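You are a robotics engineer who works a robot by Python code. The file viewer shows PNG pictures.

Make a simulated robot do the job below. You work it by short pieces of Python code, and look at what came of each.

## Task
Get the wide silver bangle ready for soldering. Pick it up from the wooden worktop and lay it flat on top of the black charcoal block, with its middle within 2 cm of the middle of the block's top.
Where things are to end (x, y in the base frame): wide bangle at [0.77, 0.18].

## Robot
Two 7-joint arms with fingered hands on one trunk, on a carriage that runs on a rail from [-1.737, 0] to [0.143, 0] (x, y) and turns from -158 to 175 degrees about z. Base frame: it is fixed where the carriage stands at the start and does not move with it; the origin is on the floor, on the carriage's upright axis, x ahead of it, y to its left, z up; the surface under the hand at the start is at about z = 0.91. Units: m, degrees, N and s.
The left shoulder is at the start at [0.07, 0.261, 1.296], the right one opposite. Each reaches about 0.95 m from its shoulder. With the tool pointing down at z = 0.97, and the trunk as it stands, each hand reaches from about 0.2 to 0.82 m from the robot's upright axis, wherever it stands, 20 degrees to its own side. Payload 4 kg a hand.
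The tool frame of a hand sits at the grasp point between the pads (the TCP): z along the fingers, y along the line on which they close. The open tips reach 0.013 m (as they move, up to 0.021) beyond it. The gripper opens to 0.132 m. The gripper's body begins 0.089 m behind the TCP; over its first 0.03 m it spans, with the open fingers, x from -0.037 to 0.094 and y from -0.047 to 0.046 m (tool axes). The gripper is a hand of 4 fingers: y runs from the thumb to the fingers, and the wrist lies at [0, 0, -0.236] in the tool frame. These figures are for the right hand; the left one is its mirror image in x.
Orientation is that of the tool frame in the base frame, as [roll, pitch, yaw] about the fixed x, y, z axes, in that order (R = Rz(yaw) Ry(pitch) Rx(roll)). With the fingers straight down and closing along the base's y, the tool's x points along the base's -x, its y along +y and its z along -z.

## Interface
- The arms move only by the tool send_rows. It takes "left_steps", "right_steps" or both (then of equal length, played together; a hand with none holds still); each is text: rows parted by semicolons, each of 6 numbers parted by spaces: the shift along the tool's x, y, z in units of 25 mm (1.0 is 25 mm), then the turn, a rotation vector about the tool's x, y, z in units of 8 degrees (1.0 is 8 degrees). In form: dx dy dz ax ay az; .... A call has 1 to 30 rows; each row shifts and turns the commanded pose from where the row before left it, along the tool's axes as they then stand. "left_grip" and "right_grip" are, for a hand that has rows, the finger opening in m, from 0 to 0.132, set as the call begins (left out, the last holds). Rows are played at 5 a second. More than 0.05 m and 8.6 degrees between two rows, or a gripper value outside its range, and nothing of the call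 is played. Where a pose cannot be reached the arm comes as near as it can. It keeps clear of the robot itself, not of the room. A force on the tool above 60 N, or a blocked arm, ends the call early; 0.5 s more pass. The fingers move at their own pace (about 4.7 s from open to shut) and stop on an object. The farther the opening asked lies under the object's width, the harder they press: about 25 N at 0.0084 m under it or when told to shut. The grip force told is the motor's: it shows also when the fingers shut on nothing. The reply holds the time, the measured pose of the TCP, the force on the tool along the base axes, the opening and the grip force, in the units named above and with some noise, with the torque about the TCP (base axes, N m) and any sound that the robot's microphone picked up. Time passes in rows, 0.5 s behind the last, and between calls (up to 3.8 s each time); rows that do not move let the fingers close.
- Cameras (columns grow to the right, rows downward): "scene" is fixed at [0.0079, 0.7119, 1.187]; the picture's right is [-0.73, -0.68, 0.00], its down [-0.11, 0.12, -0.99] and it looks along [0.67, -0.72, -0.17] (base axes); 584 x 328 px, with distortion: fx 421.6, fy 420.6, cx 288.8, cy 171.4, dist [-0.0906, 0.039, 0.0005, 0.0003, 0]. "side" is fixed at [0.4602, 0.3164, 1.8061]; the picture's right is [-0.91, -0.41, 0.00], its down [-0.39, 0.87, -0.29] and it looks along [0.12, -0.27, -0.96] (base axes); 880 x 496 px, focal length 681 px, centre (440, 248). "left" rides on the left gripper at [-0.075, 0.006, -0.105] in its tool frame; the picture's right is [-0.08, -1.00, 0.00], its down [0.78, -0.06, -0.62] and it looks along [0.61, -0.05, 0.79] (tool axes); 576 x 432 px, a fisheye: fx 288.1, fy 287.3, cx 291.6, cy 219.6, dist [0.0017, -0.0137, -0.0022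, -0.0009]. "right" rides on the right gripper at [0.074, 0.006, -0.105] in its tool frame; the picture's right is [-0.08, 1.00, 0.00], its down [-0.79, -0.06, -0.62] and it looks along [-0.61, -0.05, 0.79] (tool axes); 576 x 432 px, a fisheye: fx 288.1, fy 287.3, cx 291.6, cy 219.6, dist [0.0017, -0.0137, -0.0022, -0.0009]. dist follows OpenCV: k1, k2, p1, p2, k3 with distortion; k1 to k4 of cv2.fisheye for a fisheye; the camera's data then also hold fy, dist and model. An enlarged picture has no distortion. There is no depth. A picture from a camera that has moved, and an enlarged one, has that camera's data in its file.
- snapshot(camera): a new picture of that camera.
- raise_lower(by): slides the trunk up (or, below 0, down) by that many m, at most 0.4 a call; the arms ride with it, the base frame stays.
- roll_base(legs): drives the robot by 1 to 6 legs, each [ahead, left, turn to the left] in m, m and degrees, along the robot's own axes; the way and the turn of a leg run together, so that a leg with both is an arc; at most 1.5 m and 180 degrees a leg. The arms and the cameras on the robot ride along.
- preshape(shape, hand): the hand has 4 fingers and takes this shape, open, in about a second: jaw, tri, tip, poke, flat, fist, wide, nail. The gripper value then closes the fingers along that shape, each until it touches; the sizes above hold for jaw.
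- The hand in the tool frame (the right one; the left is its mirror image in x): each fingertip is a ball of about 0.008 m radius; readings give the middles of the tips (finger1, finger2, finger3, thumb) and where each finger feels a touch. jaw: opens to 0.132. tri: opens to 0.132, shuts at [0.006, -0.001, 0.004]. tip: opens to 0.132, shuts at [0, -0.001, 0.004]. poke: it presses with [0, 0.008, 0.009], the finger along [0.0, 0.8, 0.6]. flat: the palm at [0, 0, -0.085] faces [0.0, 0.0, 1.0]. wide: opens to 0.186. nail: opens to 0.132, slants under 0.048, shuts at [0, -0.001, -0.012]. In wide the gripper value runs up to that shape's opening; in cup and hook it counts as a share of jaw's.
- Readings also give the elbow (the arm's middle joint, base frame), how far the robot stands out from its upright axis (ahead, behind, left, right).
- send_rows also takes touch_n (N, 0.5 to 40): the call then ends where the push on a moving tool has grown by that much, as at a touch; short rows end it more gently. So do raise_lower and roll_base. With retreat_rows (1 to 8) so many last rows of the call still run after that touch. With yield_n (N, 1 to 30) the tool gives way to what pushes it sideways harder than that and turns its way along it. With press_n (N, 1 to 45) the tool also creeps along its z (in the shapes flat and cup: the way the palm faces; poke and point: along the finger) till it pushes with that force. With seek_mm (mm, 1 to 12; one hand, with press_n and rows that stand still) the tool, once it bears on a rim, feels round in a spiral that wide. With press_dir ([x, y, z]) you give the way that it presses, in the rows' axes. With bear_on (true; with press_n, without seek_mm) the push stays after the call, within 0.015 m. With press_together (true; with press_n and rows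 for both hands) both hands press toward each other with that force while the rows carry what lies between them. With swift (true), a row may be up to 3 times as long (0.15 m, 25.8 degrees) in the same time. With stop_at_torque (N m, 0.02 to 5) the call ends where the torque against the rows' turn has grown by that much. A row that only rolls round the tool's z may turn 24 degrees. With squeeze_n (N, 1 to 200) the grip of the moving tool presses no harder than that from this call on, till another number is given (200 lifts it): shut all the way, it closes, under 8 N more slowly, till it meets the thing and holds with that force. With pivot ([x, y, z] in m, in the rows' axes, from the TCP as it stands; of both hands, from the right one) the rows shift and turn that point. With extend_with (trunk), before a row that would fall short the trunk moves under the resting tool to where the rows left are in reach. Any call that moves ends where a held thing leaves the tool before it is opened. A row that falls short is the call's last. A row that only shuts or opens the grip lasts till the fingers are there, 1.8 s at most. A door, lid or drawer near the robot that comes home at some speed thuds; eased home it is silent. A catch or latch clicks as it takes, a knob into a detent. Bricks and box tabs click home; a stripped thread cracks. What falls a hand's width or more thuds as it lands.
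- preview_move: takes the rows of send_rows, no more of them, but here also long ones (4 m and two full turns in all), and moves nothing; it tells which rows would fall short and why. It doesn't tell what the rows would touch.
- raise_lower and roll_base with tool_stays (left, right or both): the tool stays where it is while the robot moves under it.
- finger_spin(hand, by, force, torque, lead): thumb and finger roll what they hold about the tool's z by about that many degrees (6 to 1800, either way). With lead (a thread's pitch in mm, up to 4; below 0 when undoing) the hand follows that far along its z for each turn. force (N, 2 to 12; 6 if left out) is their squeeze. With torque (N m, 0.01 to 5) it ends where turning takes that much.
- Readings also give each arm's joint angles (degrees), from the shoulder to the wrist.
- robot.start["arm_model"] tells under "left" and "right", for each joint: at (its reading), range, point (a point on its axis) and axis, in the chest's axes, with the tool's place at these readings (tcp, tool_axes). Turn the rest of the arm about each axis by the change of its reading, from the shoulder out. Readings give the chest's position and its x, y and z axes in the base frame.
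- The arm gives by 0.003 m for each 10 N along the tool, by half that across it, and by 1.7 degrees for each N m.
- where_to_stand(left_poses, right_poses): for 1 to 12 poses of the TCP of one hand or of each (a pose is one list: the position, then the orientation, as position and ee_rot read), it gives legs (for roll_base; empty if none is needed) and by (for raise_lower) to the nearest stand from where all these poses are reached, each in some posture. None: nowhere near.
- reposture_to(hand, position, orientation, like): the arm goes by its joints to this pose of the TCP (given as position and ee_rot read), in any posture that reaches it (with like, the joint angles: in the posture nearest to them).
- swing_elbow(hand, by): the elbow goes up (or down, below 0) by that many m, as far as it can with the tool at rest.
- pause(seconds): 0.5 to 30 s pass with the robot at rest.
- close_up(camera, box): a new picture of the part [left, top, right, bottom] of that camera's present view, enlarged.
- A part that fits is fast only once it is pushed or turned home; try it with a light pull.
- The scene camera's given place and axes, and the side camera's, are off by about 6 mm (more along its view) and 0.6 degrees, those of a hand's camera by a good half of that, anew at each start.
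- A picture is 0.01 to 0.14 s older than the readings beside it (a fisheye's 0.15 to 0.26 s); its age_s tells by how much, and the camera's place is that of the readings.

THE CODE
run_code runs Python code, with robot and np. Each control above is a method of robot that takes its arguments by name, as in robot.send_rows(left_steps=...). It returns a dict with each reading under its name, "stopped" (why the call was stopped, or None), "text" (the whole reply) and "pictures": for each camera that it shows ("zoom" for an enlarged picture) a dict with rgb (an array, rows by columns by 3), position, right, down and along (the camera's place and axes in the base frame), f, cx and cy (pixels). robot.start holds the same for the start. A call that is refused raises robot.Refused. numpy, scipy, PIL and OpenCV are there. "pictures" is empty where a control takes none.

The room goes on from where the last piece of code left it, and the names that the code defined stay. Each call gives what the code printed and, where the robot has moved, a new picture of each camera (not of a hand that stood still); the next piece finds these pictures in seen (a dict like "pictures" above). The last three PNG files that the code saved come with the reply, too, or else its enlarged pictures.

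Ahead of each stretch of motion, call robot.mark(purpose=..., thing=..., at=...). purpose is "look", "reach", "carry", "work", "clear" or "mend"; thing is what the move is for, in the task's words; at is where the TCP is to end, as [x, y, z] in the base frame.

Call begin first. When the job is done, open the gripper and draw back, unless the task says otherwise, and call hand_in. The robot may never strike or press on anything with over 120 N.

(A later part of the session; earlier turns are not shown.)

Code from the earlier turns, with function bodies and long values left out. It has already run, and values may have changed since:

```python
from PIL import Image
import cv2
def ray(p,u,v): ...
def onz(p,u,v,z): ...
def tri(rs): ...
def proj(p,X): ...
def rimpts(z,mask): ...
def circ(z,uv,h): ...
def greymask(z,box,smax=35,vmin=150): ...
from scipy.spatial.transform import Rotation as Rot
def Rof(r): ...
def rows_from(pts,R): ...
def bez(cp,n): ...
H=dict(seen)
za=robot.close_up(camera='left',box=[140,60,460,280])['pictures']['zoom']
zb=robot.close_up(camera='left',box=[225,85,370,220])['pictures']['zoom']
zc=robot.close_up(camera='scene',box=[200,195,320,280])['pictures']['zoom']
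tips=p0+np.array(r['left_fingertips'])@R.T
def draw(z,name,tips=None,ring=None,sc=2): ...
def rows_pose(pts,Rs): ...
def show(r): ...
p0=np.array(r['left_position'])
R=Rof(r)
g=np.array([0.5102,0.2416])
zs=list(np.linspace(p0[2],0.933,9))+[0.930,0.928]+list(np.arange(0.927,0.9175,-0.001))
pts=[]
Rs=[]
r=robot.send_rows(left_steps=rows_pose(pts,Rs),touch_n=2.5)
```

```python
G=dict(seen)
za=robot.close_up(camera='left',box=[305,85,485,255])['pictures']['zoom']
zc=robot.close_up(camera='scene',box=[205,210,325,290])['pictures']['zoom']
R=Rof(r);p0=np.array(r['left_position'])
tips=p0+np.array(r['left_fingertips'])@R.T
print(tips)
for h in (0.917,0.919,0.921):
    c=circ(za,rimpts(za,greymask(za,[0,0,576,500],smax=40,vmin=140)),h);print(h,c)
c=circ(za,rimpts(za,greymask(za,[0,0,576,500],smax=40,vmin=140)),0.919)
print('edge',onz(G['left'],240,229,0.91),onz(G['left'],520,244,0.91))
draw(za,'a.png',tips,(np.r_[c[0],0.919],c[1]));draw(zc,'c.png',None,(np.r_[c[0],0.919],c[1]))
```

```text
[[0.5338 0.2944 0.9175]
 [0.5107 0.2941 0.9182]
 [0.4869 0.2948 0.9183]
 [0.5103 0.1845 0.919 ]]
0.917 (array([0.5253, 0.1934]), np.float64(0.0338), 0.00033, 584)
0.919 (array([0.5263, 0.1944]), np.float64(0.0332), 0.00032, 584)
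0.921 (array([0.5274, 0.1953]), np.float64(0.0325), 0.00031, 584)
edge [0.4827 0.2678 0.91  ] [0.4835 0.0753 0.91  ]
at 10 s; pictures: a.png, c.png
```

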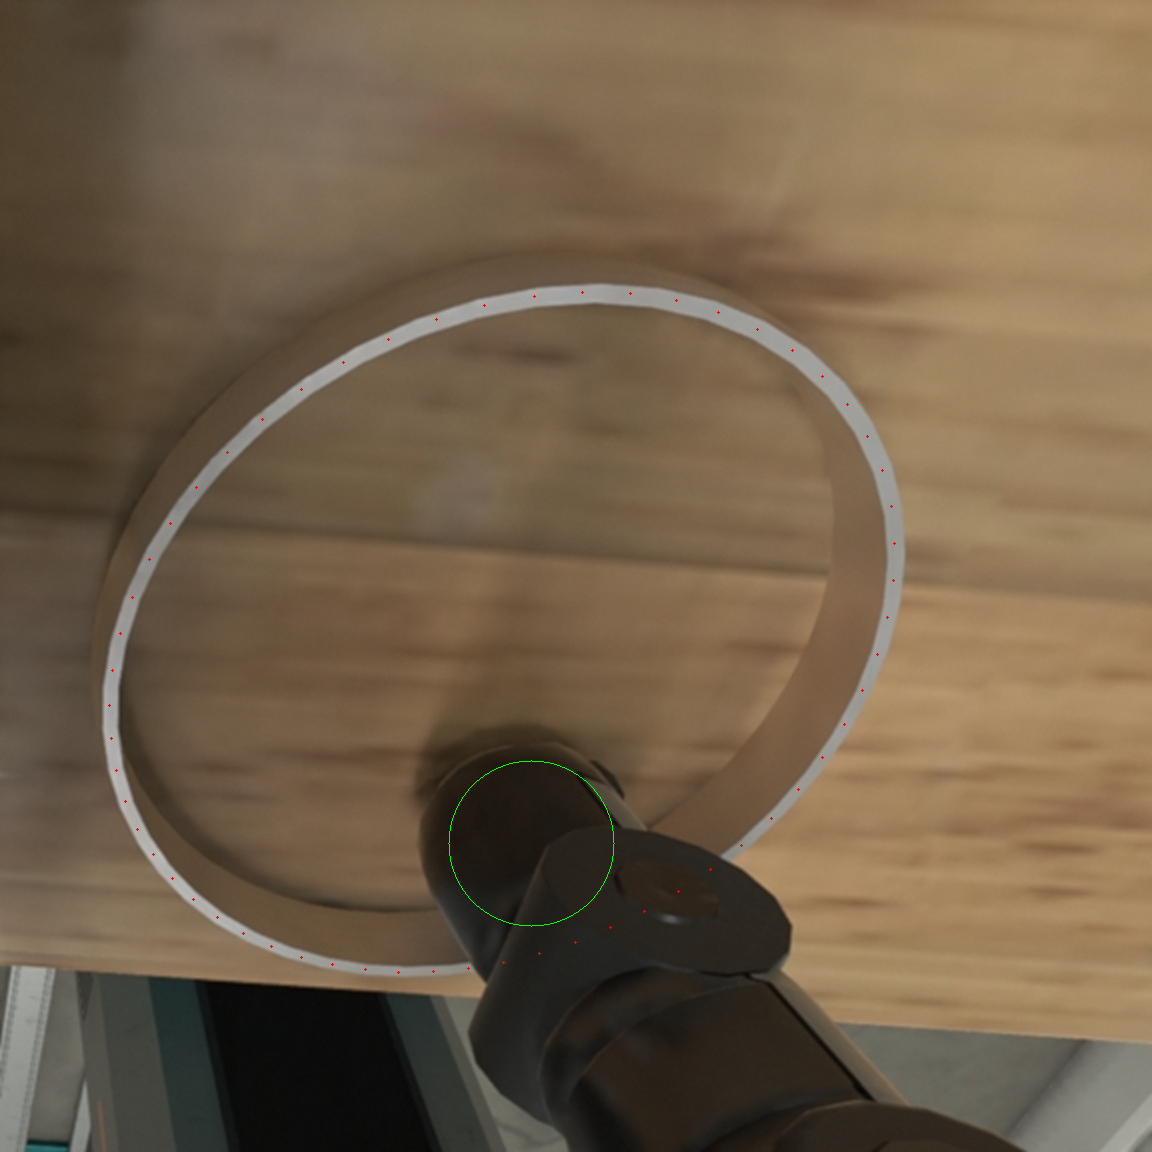

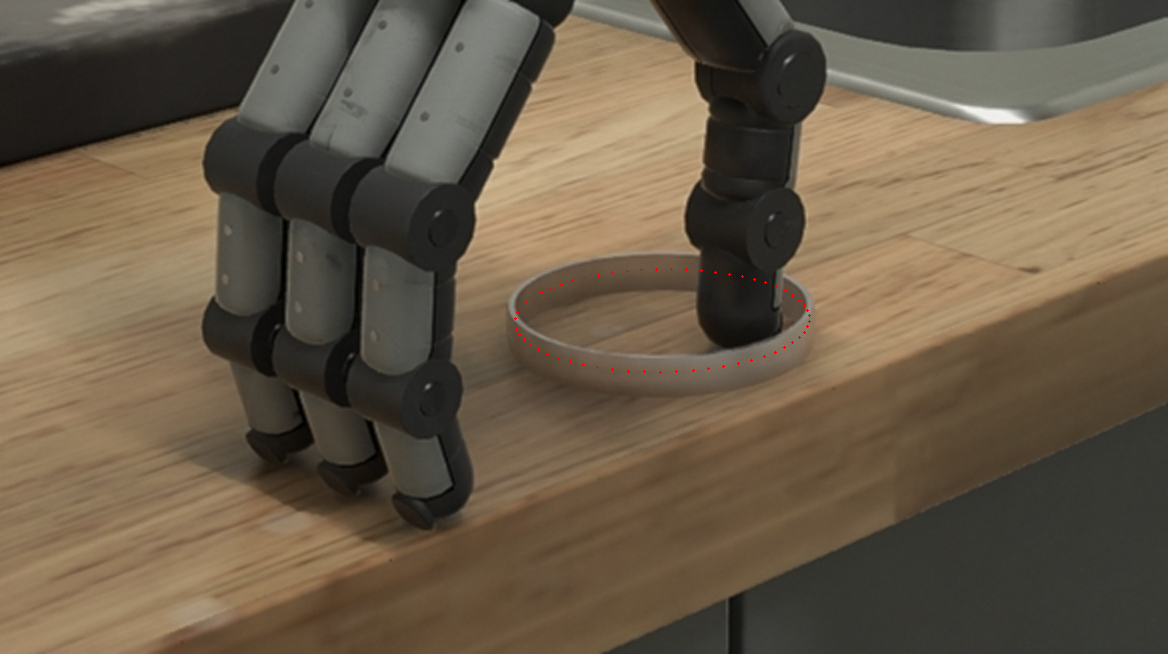

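```python
g=np.array([0.5254,0.1956])
robot.mark(purpose='mend',thing='wide silver bangle',at=[g[0],g[1],0.923])
p0=np.array(r['left_position']);R=Rof(r)
pts=bez([p0,p0+[0,0,0.03],p0+[0,0,0.038],np.r_[g,0.965],np.r_[g,0.942]],10)
print(np.array(pts)-p0)
r=robot.send_rows(left_steps=rows_from(pts,R));show(r)
L=r['pictures']['left']
za=robot.close_up(camera='left',box=[200,85,400,265])['pictures']['zoom']
c=circ(za,rimpts(za,greymask(za,[0,0,576,500],smax=30,vmin=150)),0.919);print(c)
draw(za,'a.png',None,(np.r_[0.5263,0.1944,0.919],0.0332))
```

```text
[[ 0.      0.      0.    ]
 [ 0.     -0.      0.002 ]
 [ 0.     -0.0001  0.0077]
 [ 0.0002 -0.0007  0.0166]
 [ 0.0015 -0.0046  0.027 ]
 [ 0.0047 -0.0145  0.0335]
 [ 0.0085 -0.0262  0.0346]
 [ 0.0119 -0.0365  0.0317]
 [ 0.014  -0.043   0.0262]
 [ 0.0147 -0.045   0.0209]
 [ 0.0147 -0.0451  0.0189]]
clock: 12.5
left_position: [0.5265, 0.1956, 0.9437]
left_ee_rot: [179.3, 0.0, 179.9]
left_ft_force: [0.7, 0.3, -0.2]
left_ft_torque: [-0.01, 0.01, 0.0]
left_grip_width: 0.091
left_grip_force: 0.0
left_shape: jaw
left_fingertips: [[-0.023, 0.0537, 0.0063], [0.0001, 0.0533, 0.0056], [0.0239, 0.054, 0.0055], [0.0003, -0.0562, 0.0034]]
left_joint angles: [76.3, 47.1, -92.7, 116.4, -104.4, 83.5, -19.5]
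left_elbow: [0.449, 0.5108, 1.2259]
left joints allow a turn about the tool's z of: [150.0, -200.0]
robot x, y, heading: [0.1109, -0.0037, 0.1]
stopped: None
Traceback (most recent call last):
  File "code9", line 8, in <module>
    L=r['pictures']['left']
      ~~~~~~~~~~~~~^^^^^^^^
KeyError: 'left'
at 12 s; pictures: scene, left, side
```

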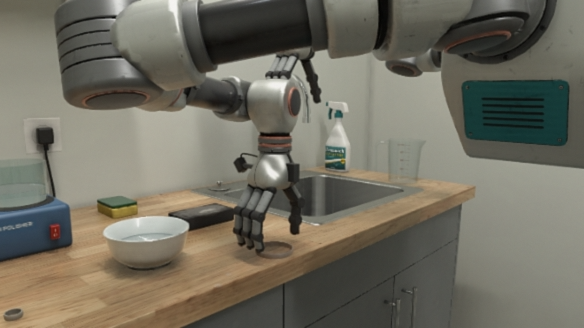

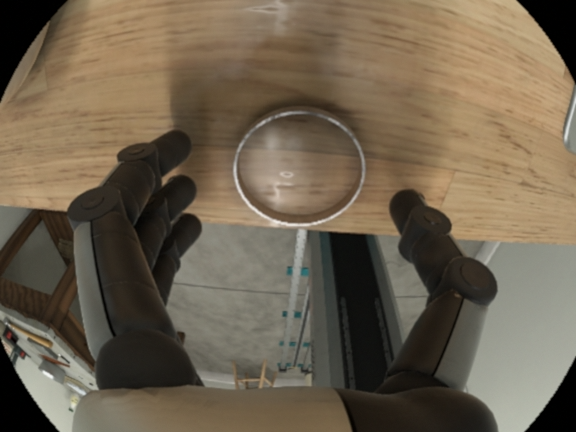

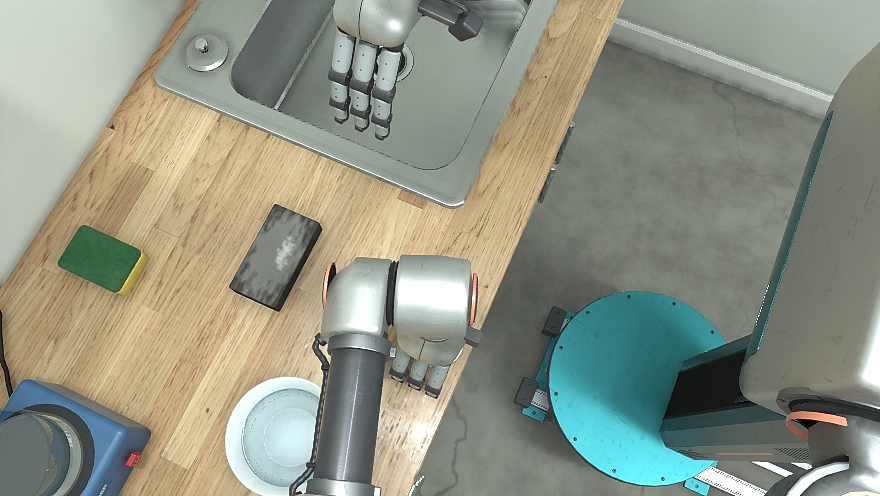

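```python
L=seen['left']
c=circ(L,np.array([[235,168],[364,168],[300,108],[298,225]],float),0.919);print(c)
if np.linalg.norm(c[0]-[0.5263,0.1944])<0.004:
    robot.mark(purpose='reach',thing='wide silver bangle',at=[g[0],g[1],0.923])
    p0=np.array(r['left_position']);R=Rof(r)
    zs=[p0[2],0.939,0.934,0.930,0.927]+list(np.arange(0.926,0.9185,-0.001))
    pts=[np.r_[p0[:2]+(g-p0[:2])*min(1,i/3),z] for i,z in enumerate(zs)]
    r=robot.send_rows(left_steps=rows_from(pts,R),touch_n=2.5);show(r)
```

```text
(array([0.5294, 0.1932]), np.float64(0.0336), 0.00054, 4)
clock: 14.5
left_position: [0.5247, 0.1959, 0.9231]
left_ee_rot: [179.3, 0.0, 179.9]
left_ft_force: [-0.8, -0.2, 0.6]
left_ft_torque: [-0.03, 0.01, -0.01]
left_grip_width: 0.091
left_grip_force: 0.0
left_shape: jaw
left_fingertips: [[-0.023, 0.0537, 0.0063], [0.0001, 0.0533, 0.0056], [0.0239, 0.054, 0.0055], [0.0003, -0.0556, 0.0028]]
left_joint angles: [74.3, 46.9, -93.6, 115.6, -106.6, 81.9, -19.6]
left_elbow: [0.4458, 0.5102, 1.2198]
left joints allow a turn about the tool's z of: [150.0, -210.0]
robot x, y, heading: [0.1109, -0.0037, 0.1]
stopped in row 8 (left hand): the force on the tool changed by as much as was asked; the commanded pose now lies on the row's line, as far along as the tool got
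stopped: stopped in row 8 (left hand): the force on the tool changed by as much as was asked; the commanded pose now lies on the row's line, as far along as the tool got
at 15 s; pictures: scene, left, side
```

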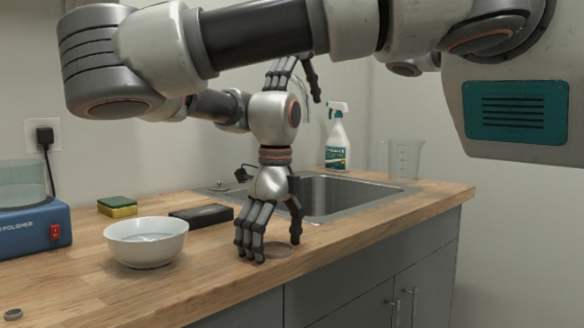

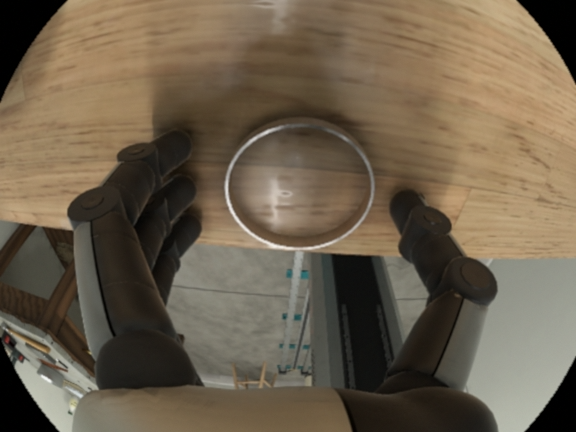

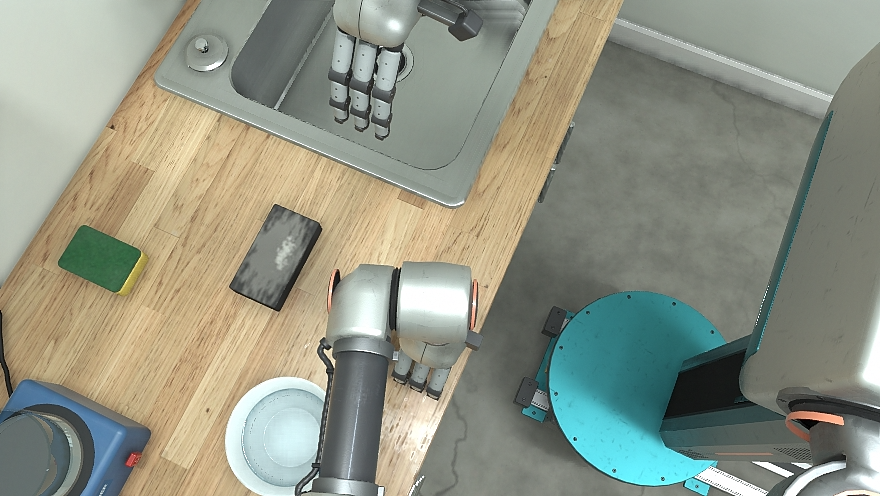

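```python
r=robot.send_rows(left_steps=';'.join(['0 0 0 0 0 0']*6),left_grip=0.0,squeeze_n=8);show(r)
za=robot.close_up(camera='left',box=[170,95,430,285])['pictures']['zoom']
zc=robot.close_up(camera='scene',box=[225,215,315,275])['pictures']['zoom']
draw(za,'a.png');draw(zc,'c.png')
```

```text
clock: 18.3
left_position: [0.5246, 0.1971, 0.9236]
left_ee_rot: [179.2, 0.1, -179.9]
left_ft_force: [-0.4, 0.4, 0.8]
left_mean force: [-0.02, 0.28, 1.34]
left_ft_torque: [0.03, -0.04, 0.01]
left_grip_width: 0.0609
left_grip_force: 7.8
left_shape: jaw
left_fingertips: [[-0.0223, 0.0351, 0.0052], [0.0, 0.0381, 0.0055], [0.0227, 0.0294, 0.005], [0.0008, -0.0439, 0.0028]]
left_touch: [[-0.0212, 0.0308, 0.0078], [-0.0008, 0.0322, 0.0063], [0.0199, 0.0255, 0.0062], [-0.0012, -0.0366, 0.0049]]
left_joint angles: [74.3, 47.0, -93.6, 115.8, -106.7, 82.0, -19.5]
left_elbow: [0.4443, 0.5108, 1.221]
left joints allow a turn about the tool's z of: [150.0, -210.0]
robot x, y, heading: [0.1109, -0.0037, 0.1]
stopped: None
at 18 s; pictures: scene, left, side, a.png, c.png
```

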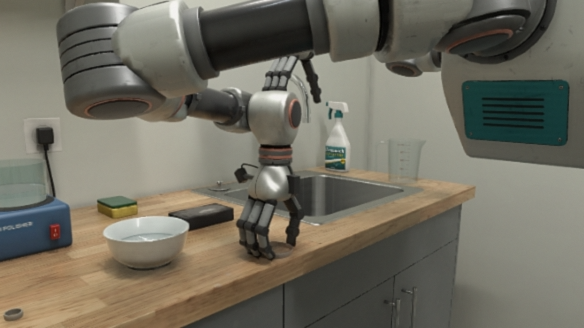

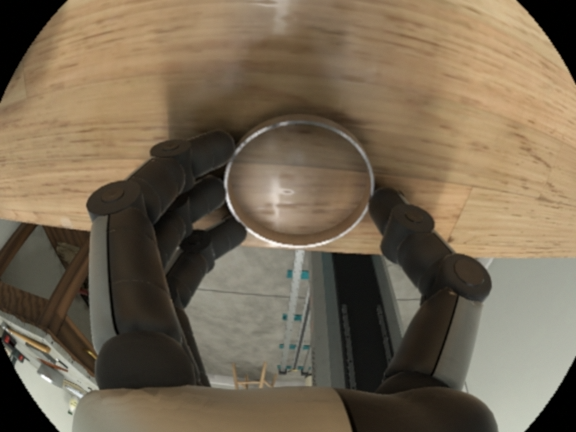

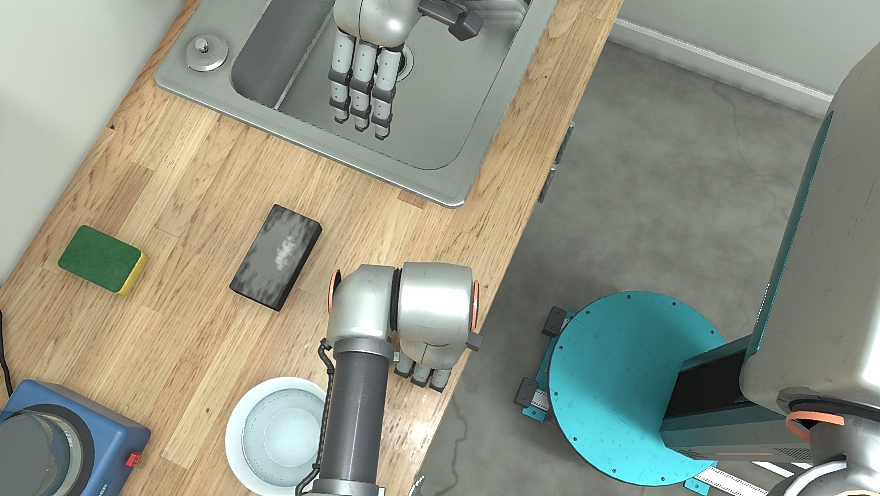

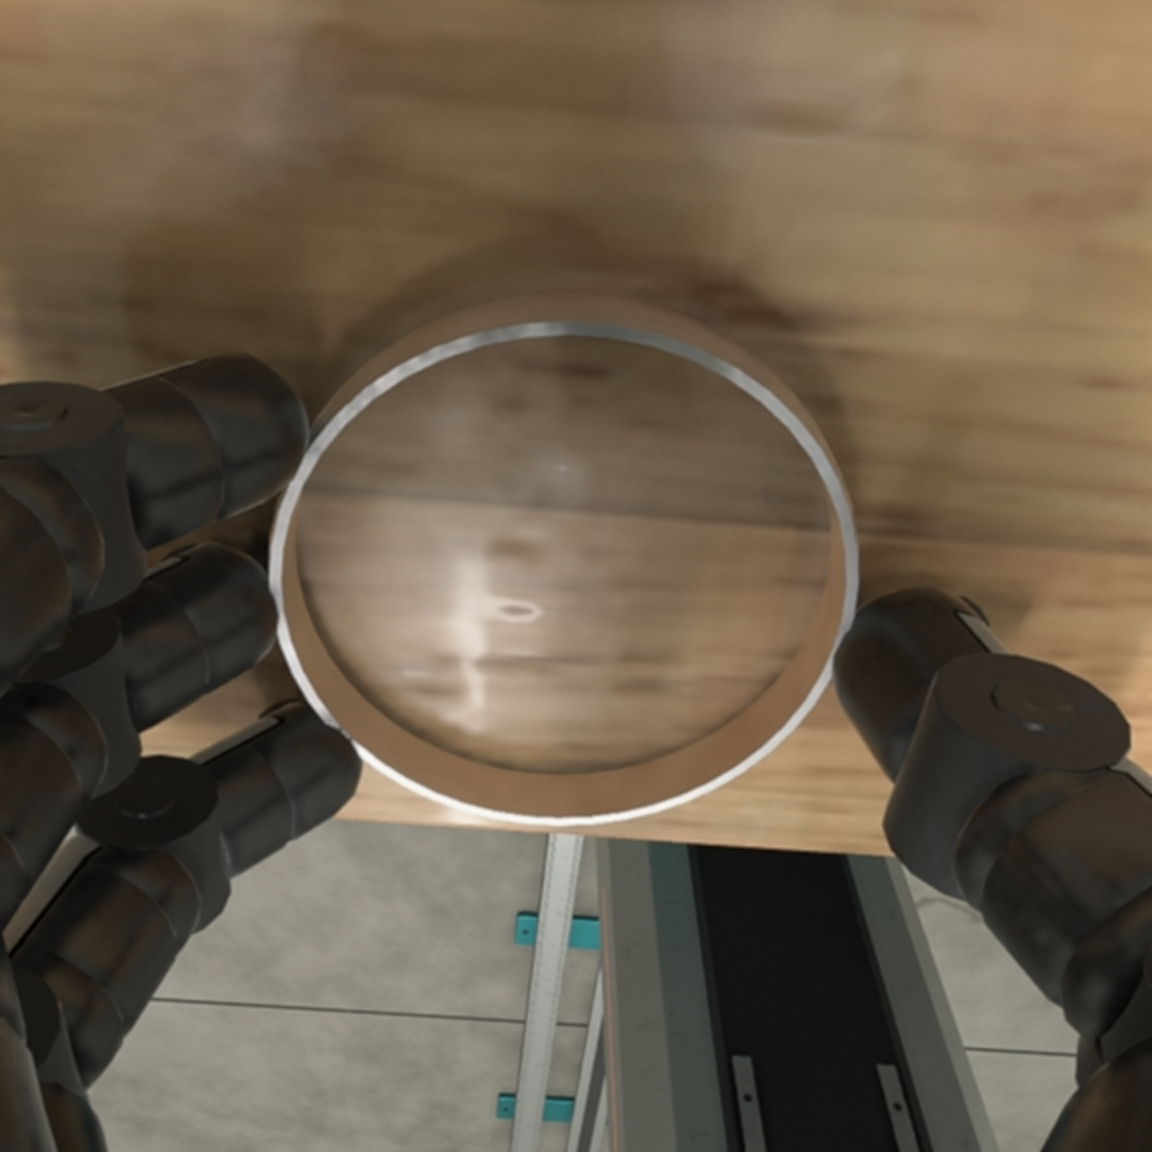

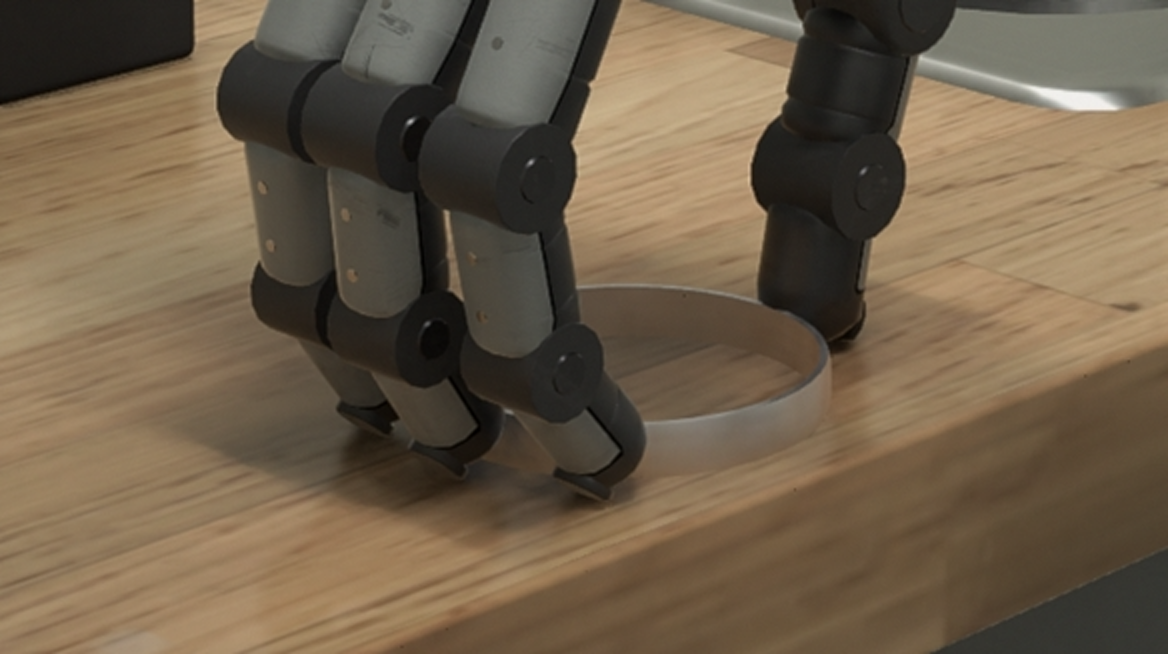

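```python
z_grip=za; r_grip=r
robot.mark(purpose='carry',thing='wide silver bangle',at=[0.767,0.184,0.954])
p0=np.array(r['left_position']);R=Rof(r)
pts=[p0+[0,0,z] for z in (0,0.002,0.006,0.012,0.019,0.025)]
r=robot.send_rows(left_steps=rows_from(pts,R));show(r)
za=robot.close_up(camera='left',box=[170,95,430,285])['pictures']['zoom']
zc=robot.close_up(camera='scene',box=[225,205,315,265])['pictures']['zoom']
draw(za,'a.png');draw(zc,'c.png')
```

```text
clock: 19.7
left_position: [0.5234, 0.1959, 0.9491]
left_ee_rot: [179.3, 0.1, -180.0]
left_ft_force: [0.3, 0.2, -0.2]
left_ft_torque: [0.01, 0.0, -0.03]
left_grip_width: 0.0608
left_grip_force: 8.0
left_shape: jaw
left_fingertips: [[-0.0223, 0.0351, 0.0052], [0.0, 0.0381, 0.0055], [0.0227, 0.0294, 0.005], [0.0008, -0.0439, 0.0028]]
left_touch: [[-0.0202, 0.029, 0.0059], [-0.0006, 0.0334, 0.0055], [0.0199, 0.0253, 0.0048], [-0.0011, -0.0371, 0.0051]]
left_joint angles: [76.3, 47.4, -92.1, 117.2, -104.2, 84.1, -19.1]
left_elbow: [0.4467, 0.5136, 1.2283]
left joints allow a turn about the tool's z of: [150.0, -200.0]
robot x, y, heading: [0.1109, -0.0037, 0.1]
stopped: None
at 20 s; pictures: scene, left, side, a.png, c.png
```

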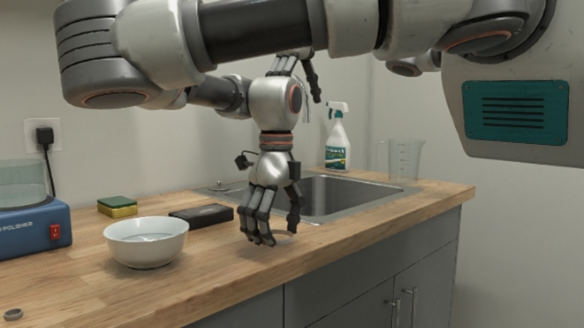

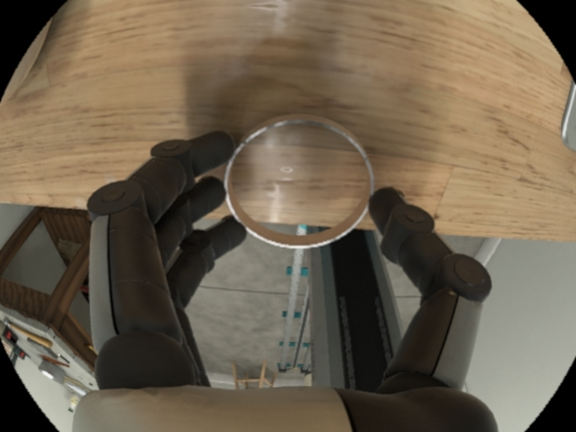

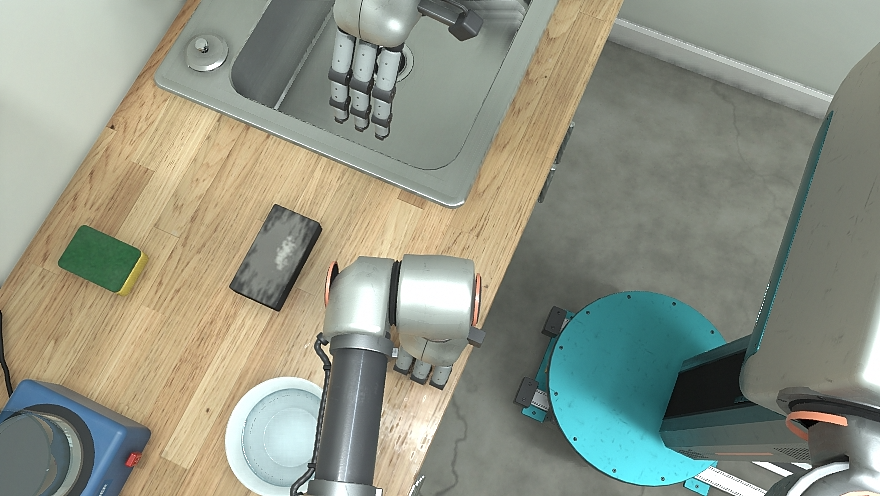

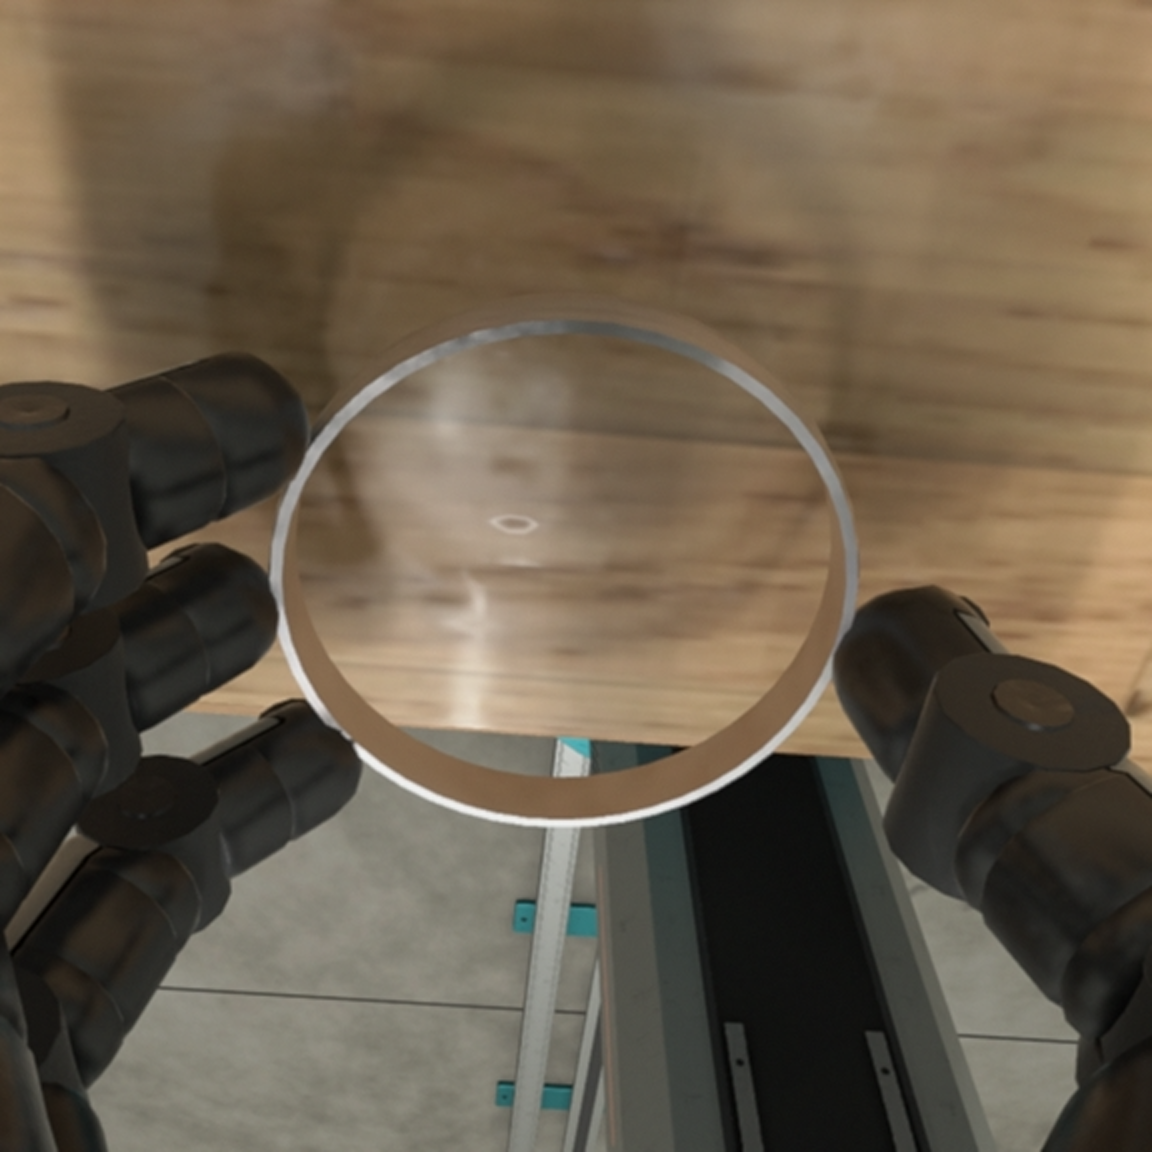

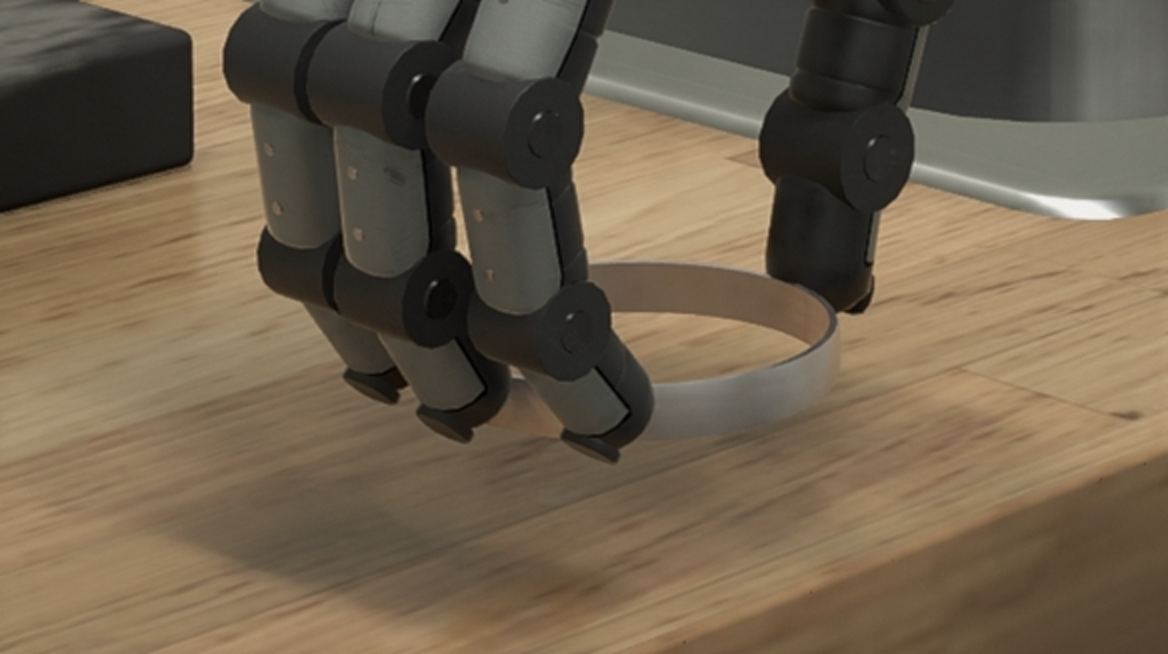

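```python
p0=np.array(r['left_position']);R=Rof(r)
pts=bez([p0,p0+[0.005,0,0.06],[0.755,0.183,1.03],[0.766,0.183,0.976]],16)
rows=rows_from(pts,R)
pv=robot.preview_move(left_steps=rows)['text'];print(pv)
if 'fall short' not in pv:
    r=robot.send_rows(left_steps=rows);show(r)
    za=robot.close_up(camera='left',box=[130,65,470,305])['pictures']['zoom']
    zc=robot.close_up(camera='scene',box=[150,165,260,240])['pictures']['zoom']
    draw(za,'a.png');draw(zc,'c.png')
```

```text
every row is in reach
left fingertips at the last pose, as now bent (base frame): [[0.789, 0.218, 0.971], [0.766, 0.222, 0.971], [0.743, 0.213, 0.971], [0.766, 0.139, 0.972]]
clock: 23.3
left_position: [0.7668, 0.1827, 0.9745]
left_ee_rot: [178.8, 0.2, 180.0]
left_ft_force: [0.6, 0.9, -0.6]
left_ft_torque: [0.02, -0.01, 0.01]
left_grip_width: 0.0608
left_grip_force: 7.9
left_shape: jaw
left_fingertips: [[-0.0223, 0.0351, 0.0052], [0.0, 0.0381, 0.0055], [0.0227, 0.0294, 0.005], [0.0008, -0.0439, 0.0028]]
left_touch: [[-0.0202, 0.0294, 0.0064], [-0.0012, 0.0326, 0.0058], [0.0186, 0.0253, 0.0051], [-0.0016, -0.0364, 0.0051]]
left_joint angles: [80.9, 27.1, -87.0, 63.6, -97.7, 85.8, -53.3]
left_elbow: [0.5206, 0.3992, 1.2422]
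left joints allow a turn about the tool's z of: [110.0, -220.0]
robot x, y, heading: [0.1109, -0.0037, 0.1]
stopped: None
at 23 s; pictures: scene, left, side, a.png, c.png
```

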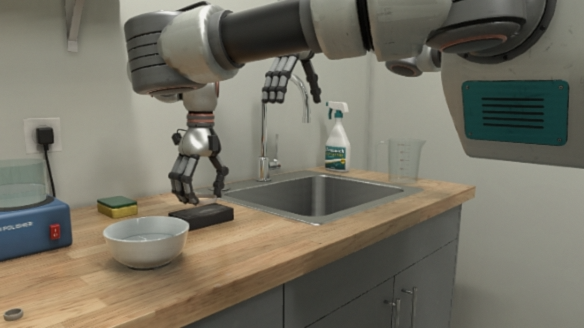

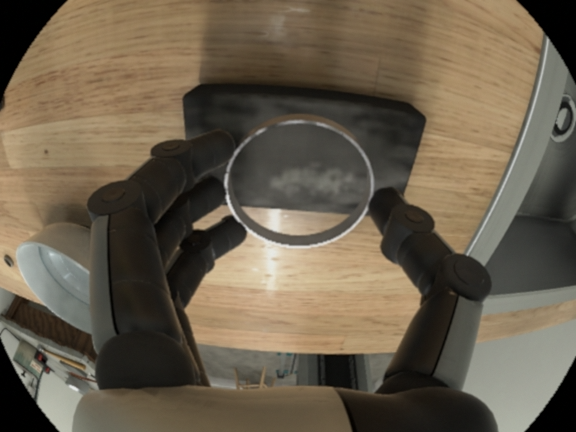

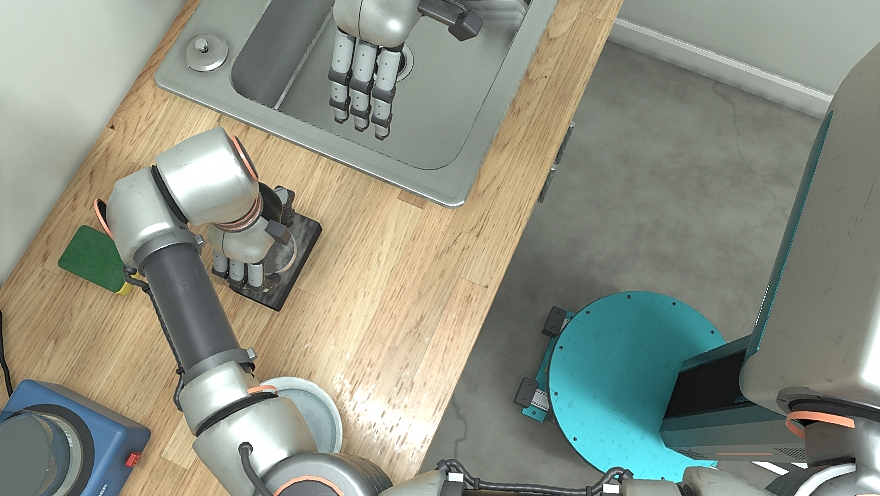

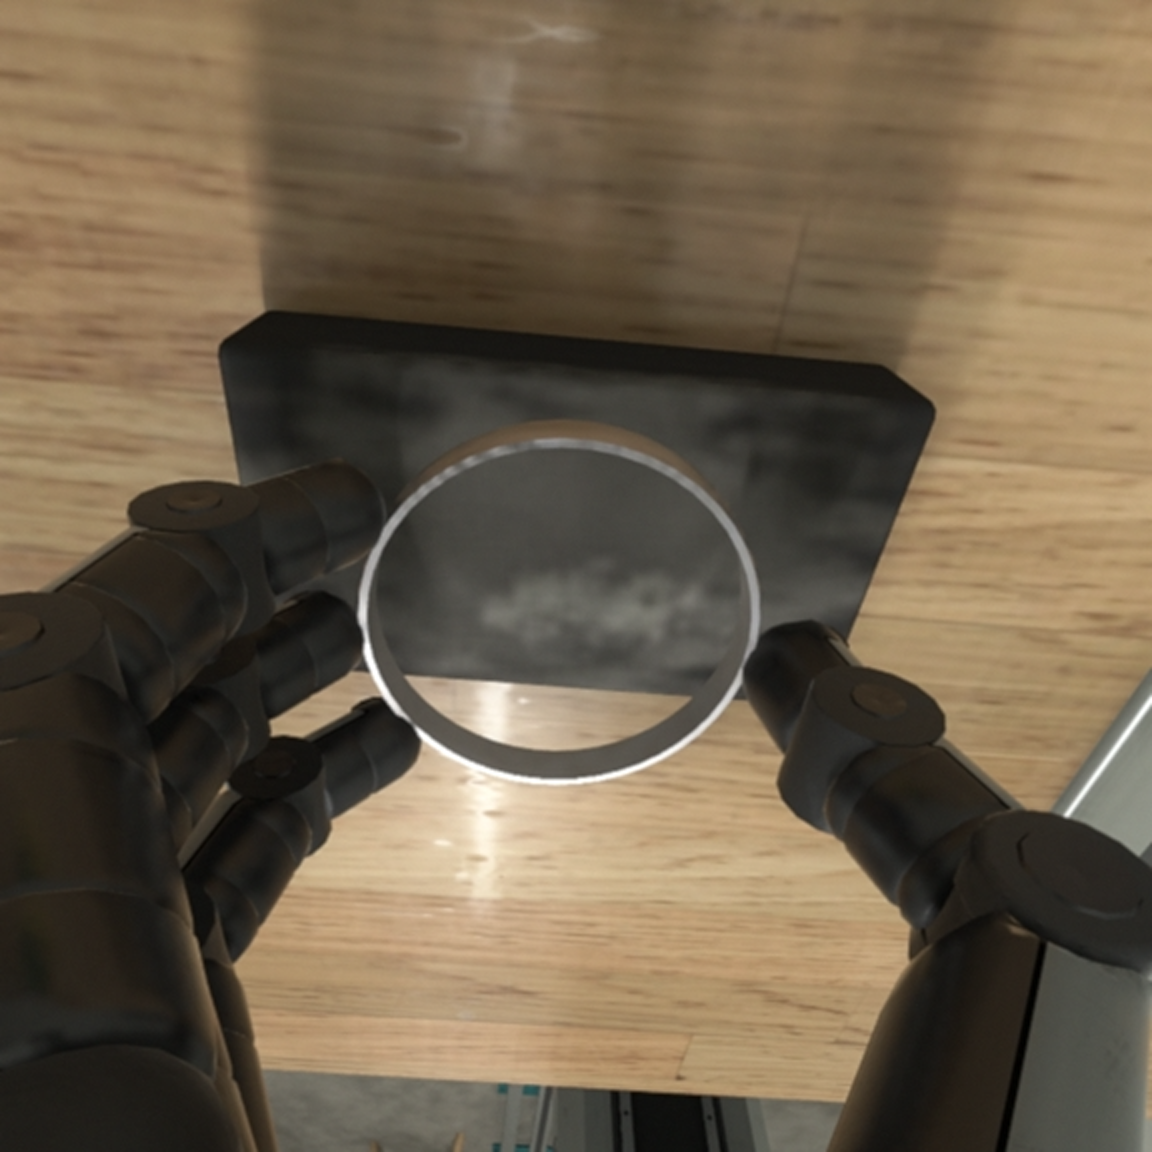

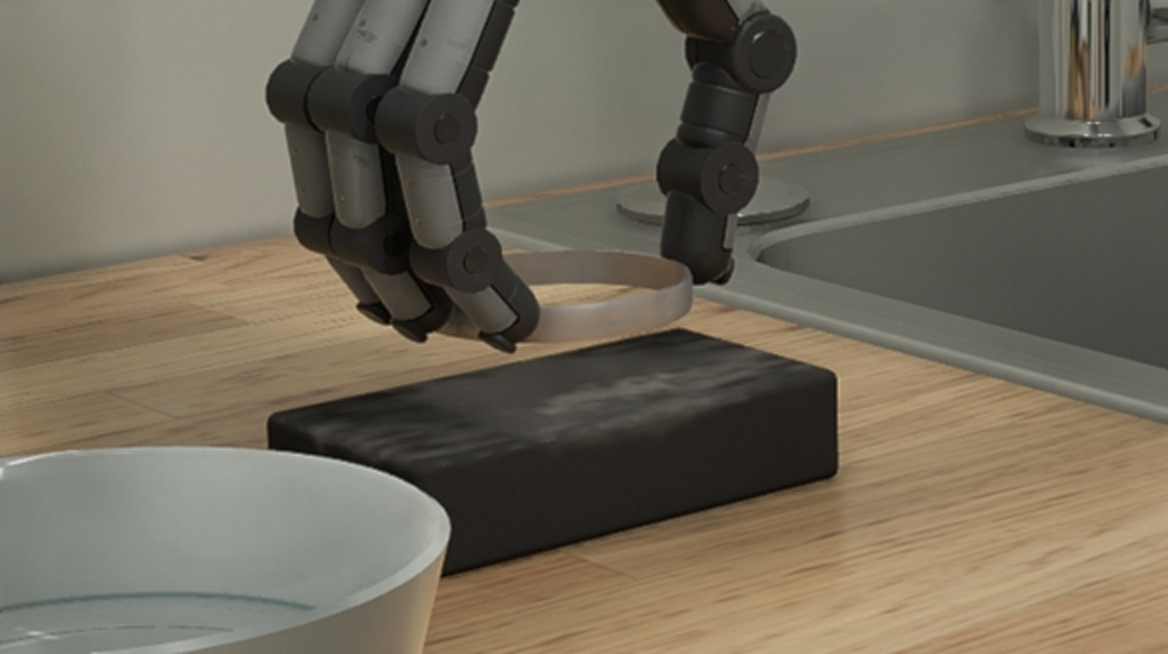

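```python
p0=np.array(r['left_position']);R=Rof(r)
for h in (0.938,0.94):
    A=onz(za,217/2,346/2,h);B=onz(za,938/2,405/2,h);C=onz(za,550/2,685/2,h)
    print(h,A,B,C,'len',np.linalg.norm(A-B),'wid',(A[0]+B[0])/2-C[0],'mid',((A[0]+B[0])/2+C[0])/2,(A[1]+B[1])/2)
c=circ(za,np.array([[363,610],[755,605],[560,442],[558,780]],float)/2,p0[2]-0.0046);print(c)
```

```text
0.938 [0.8061 0.245  0.938 ] [0.8067 0.1162 0.938 ] [0.7383 0.1804 0.938 ] len 0.12884136020839684 wid 0.0681600549134257 mid 0.7723347419685573 0.18058359409991748
0.94 [0.8066 0.2442 0.94  ] [0.8072 0.1172 0.94  ] [0.7397 0.1805 0.94  ] len 0.12702797019842646 wid 0.06720072972111857 mid 0.7733011776903228 0.18069923668823673
(array([0.7715, 0.1818]), np.float64(0.0335), 6e-05, 4)
at 23 s; pictures: none, as the robot has not moved
```

```python
robot.mark(purpose='carry',thing='wide silver bangle',at=[0.767,0.182,0.953])
g=p0[:2]+[0.0005,-0.001]
zs=[p0[2],0.970,0.965,0.961,0.958]+list(np.arange(0.9565,0.945,-0.001))
pts=[np.r_[p0[:2]+(g-p0[:2])*min(1,i/3),z] for i,z in enumerate(zs)]
r=robot.send_rows(left_steps=rows_from(pts,R),touch_n=2.5);show(r)
zc=robot.close_up(camera='scene',box=[155,180,250,240])['pictures']['zoom'];draw(zc,'c.png')
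```

```text
clock: 26.2
left_position: [0.7669, 0.182, 0.9543]
left_ee_rot: [179.0, 0.1, 179.9]
left_ft_force: [-0.7, -0.5, -0.1]
left_ft_torque: [0.0, -0.02, 0.01]
left_grip_width: 0.0606
left_grip_force: 7.5
left_shape: jaw
left_fingertips: [[-0.0223, 0.0351, 0.0052], [0.0, 0.0381, 0.0055], [0.0227, 0.0294, 0.005], [0.0008, -0.0439, 0.0028]]
left_touch: [[-0.0202, 0.0286, 0.0058], [-0.0012, 0.0329, 0.0057], [0.0185, 0.0247, 0.0053], [-0.0005, -0.0379, 0.0047]]
left_joint angles: [79.2, 26.7, -87.4, 62.7, -98.5, 84.0, -53.6]
left_elbow: [0.523, 0.3982, 1.2326]
left joints allow a turn about the tool's z of: [110.0, -230.0]
robot x, y, heading: [0.1109, -0.0037, 0.1]
stopped in row 12 (left hand): the force on the tool changed by as much as was asked; the commanded pose now lies on the row's line, as far along as the tool got
stopped: stopped in row 12 (left hand): the force on the tool changed by as much as was asked; the commanded pose now lies on the row's line, as far along as the tool got
at 26 s; pictures: scene, left, side, c.png
```

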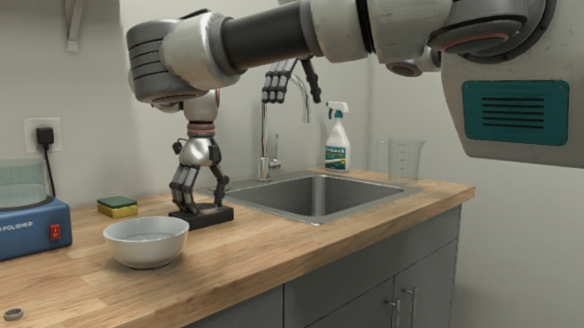

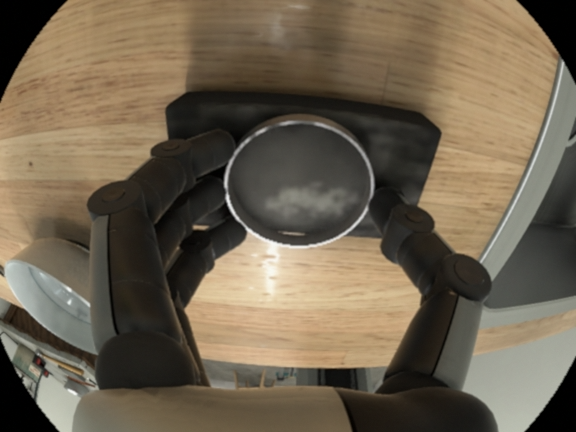

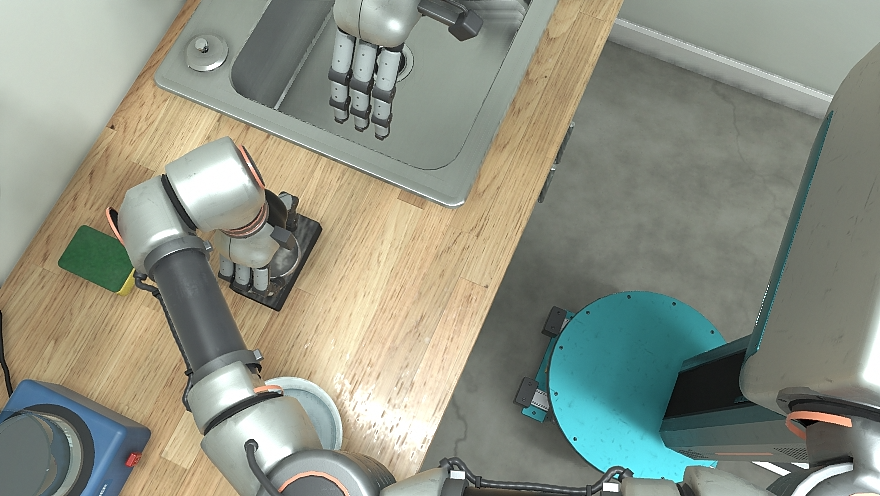

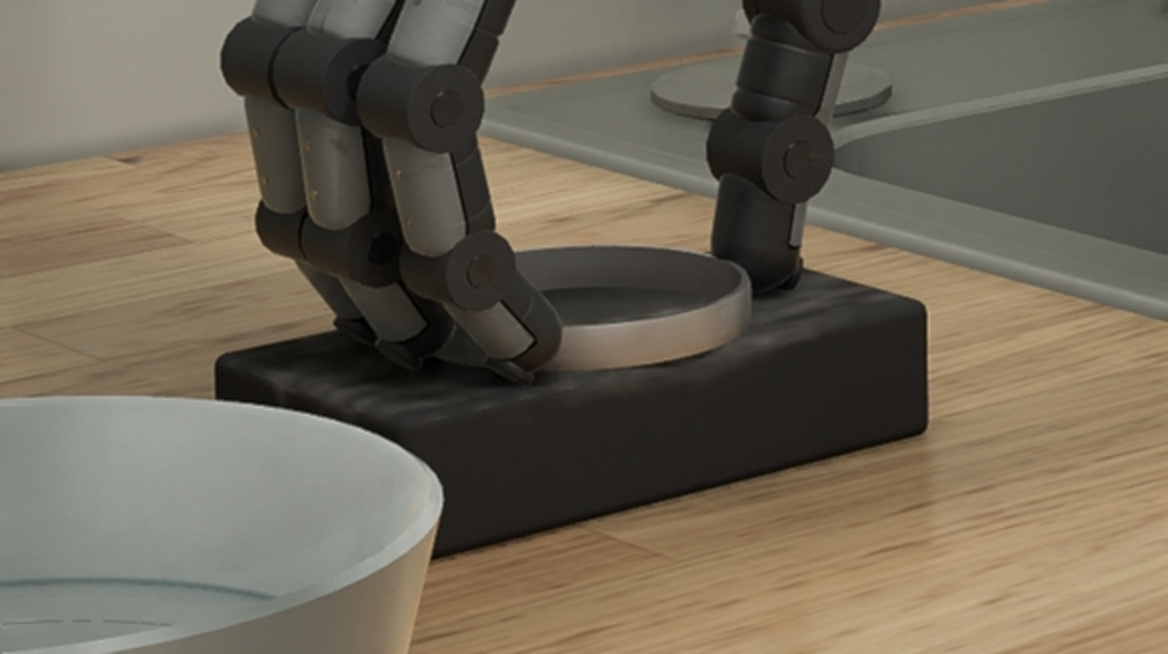

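```python
p0=np.array(r['left_position']);R=Rof(r)
end=[0.73,0.19,1.085]
robot.mark(purpose='clear',thing='wide silver bangle',at=end)
r=robot.send_rows(left_steps=rows_from([p0+[0,0,z] for z in (0,0,0.0003,0.0008,0.0015)],R),left_grip=0.092)
print(r['left_grip_width'],r['left_fingertips'],r.get('left_touch'),r['stopped'])
if r['left_grip_width']>0.082:
    p0=np.array(r['left_position'])
    r=robot.send_rows(left_steps=rows_from(bez([p0,p0+[0,0,0.05],p0+[0,0,0.10],end],10),R));show(r)
    za=robot.close_up(camera='left',box=[225,15,385,135])['pictures']['zoom']
    zc=robot.close_up(camera='scene',box=[155,180,250,240])['pictures']['zoom']
    draw(za,'a.png');draw(zc,'c.png')
```

```text
0.0922 [[-0.0236, 0.0532, 0.0063], [0.0003, 0.054, 0.0054], [0.0234, 0.0542, 0.0056], [-0.0004, -0.0569, 0.0041]] [None, None, None, [0.0043, -0.0624, 0.0125]] None
clock: 30.7
left_position: [0.7293, 0.1924, 1.084]
left_ee_rot: [179.0, 0.4, 180.0]
left_ft_force: [0.0, 0.4, 0.2]
left_ft_torque: [0.03, -0.01, 0.01]
left_grip_width: 0.0922
left_grip_force: 0.0
left_shape: jaw
left_fingertips: [[-0.0236, 0.0532, 0.0063], [0.0003, 0.054, 0.0054], [0.0234, 0.0542, 0.0056], [0.0002, -0.0561, 0.0044]]
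left_joint angles: [88.9, 33.0, -83.9, 76.4, -93.2, 95.7, -46.8]
left_elbow: [0.5114, 0.4371, 1.2941]
left joints allow a turn about the tool's z of: [120.0, -220.0]
robot x, y, heading: [0.1109, -0.0037, 0.1]
stopped: None
at 31 s; pictures: scene, left, side, a.png, c.png
```

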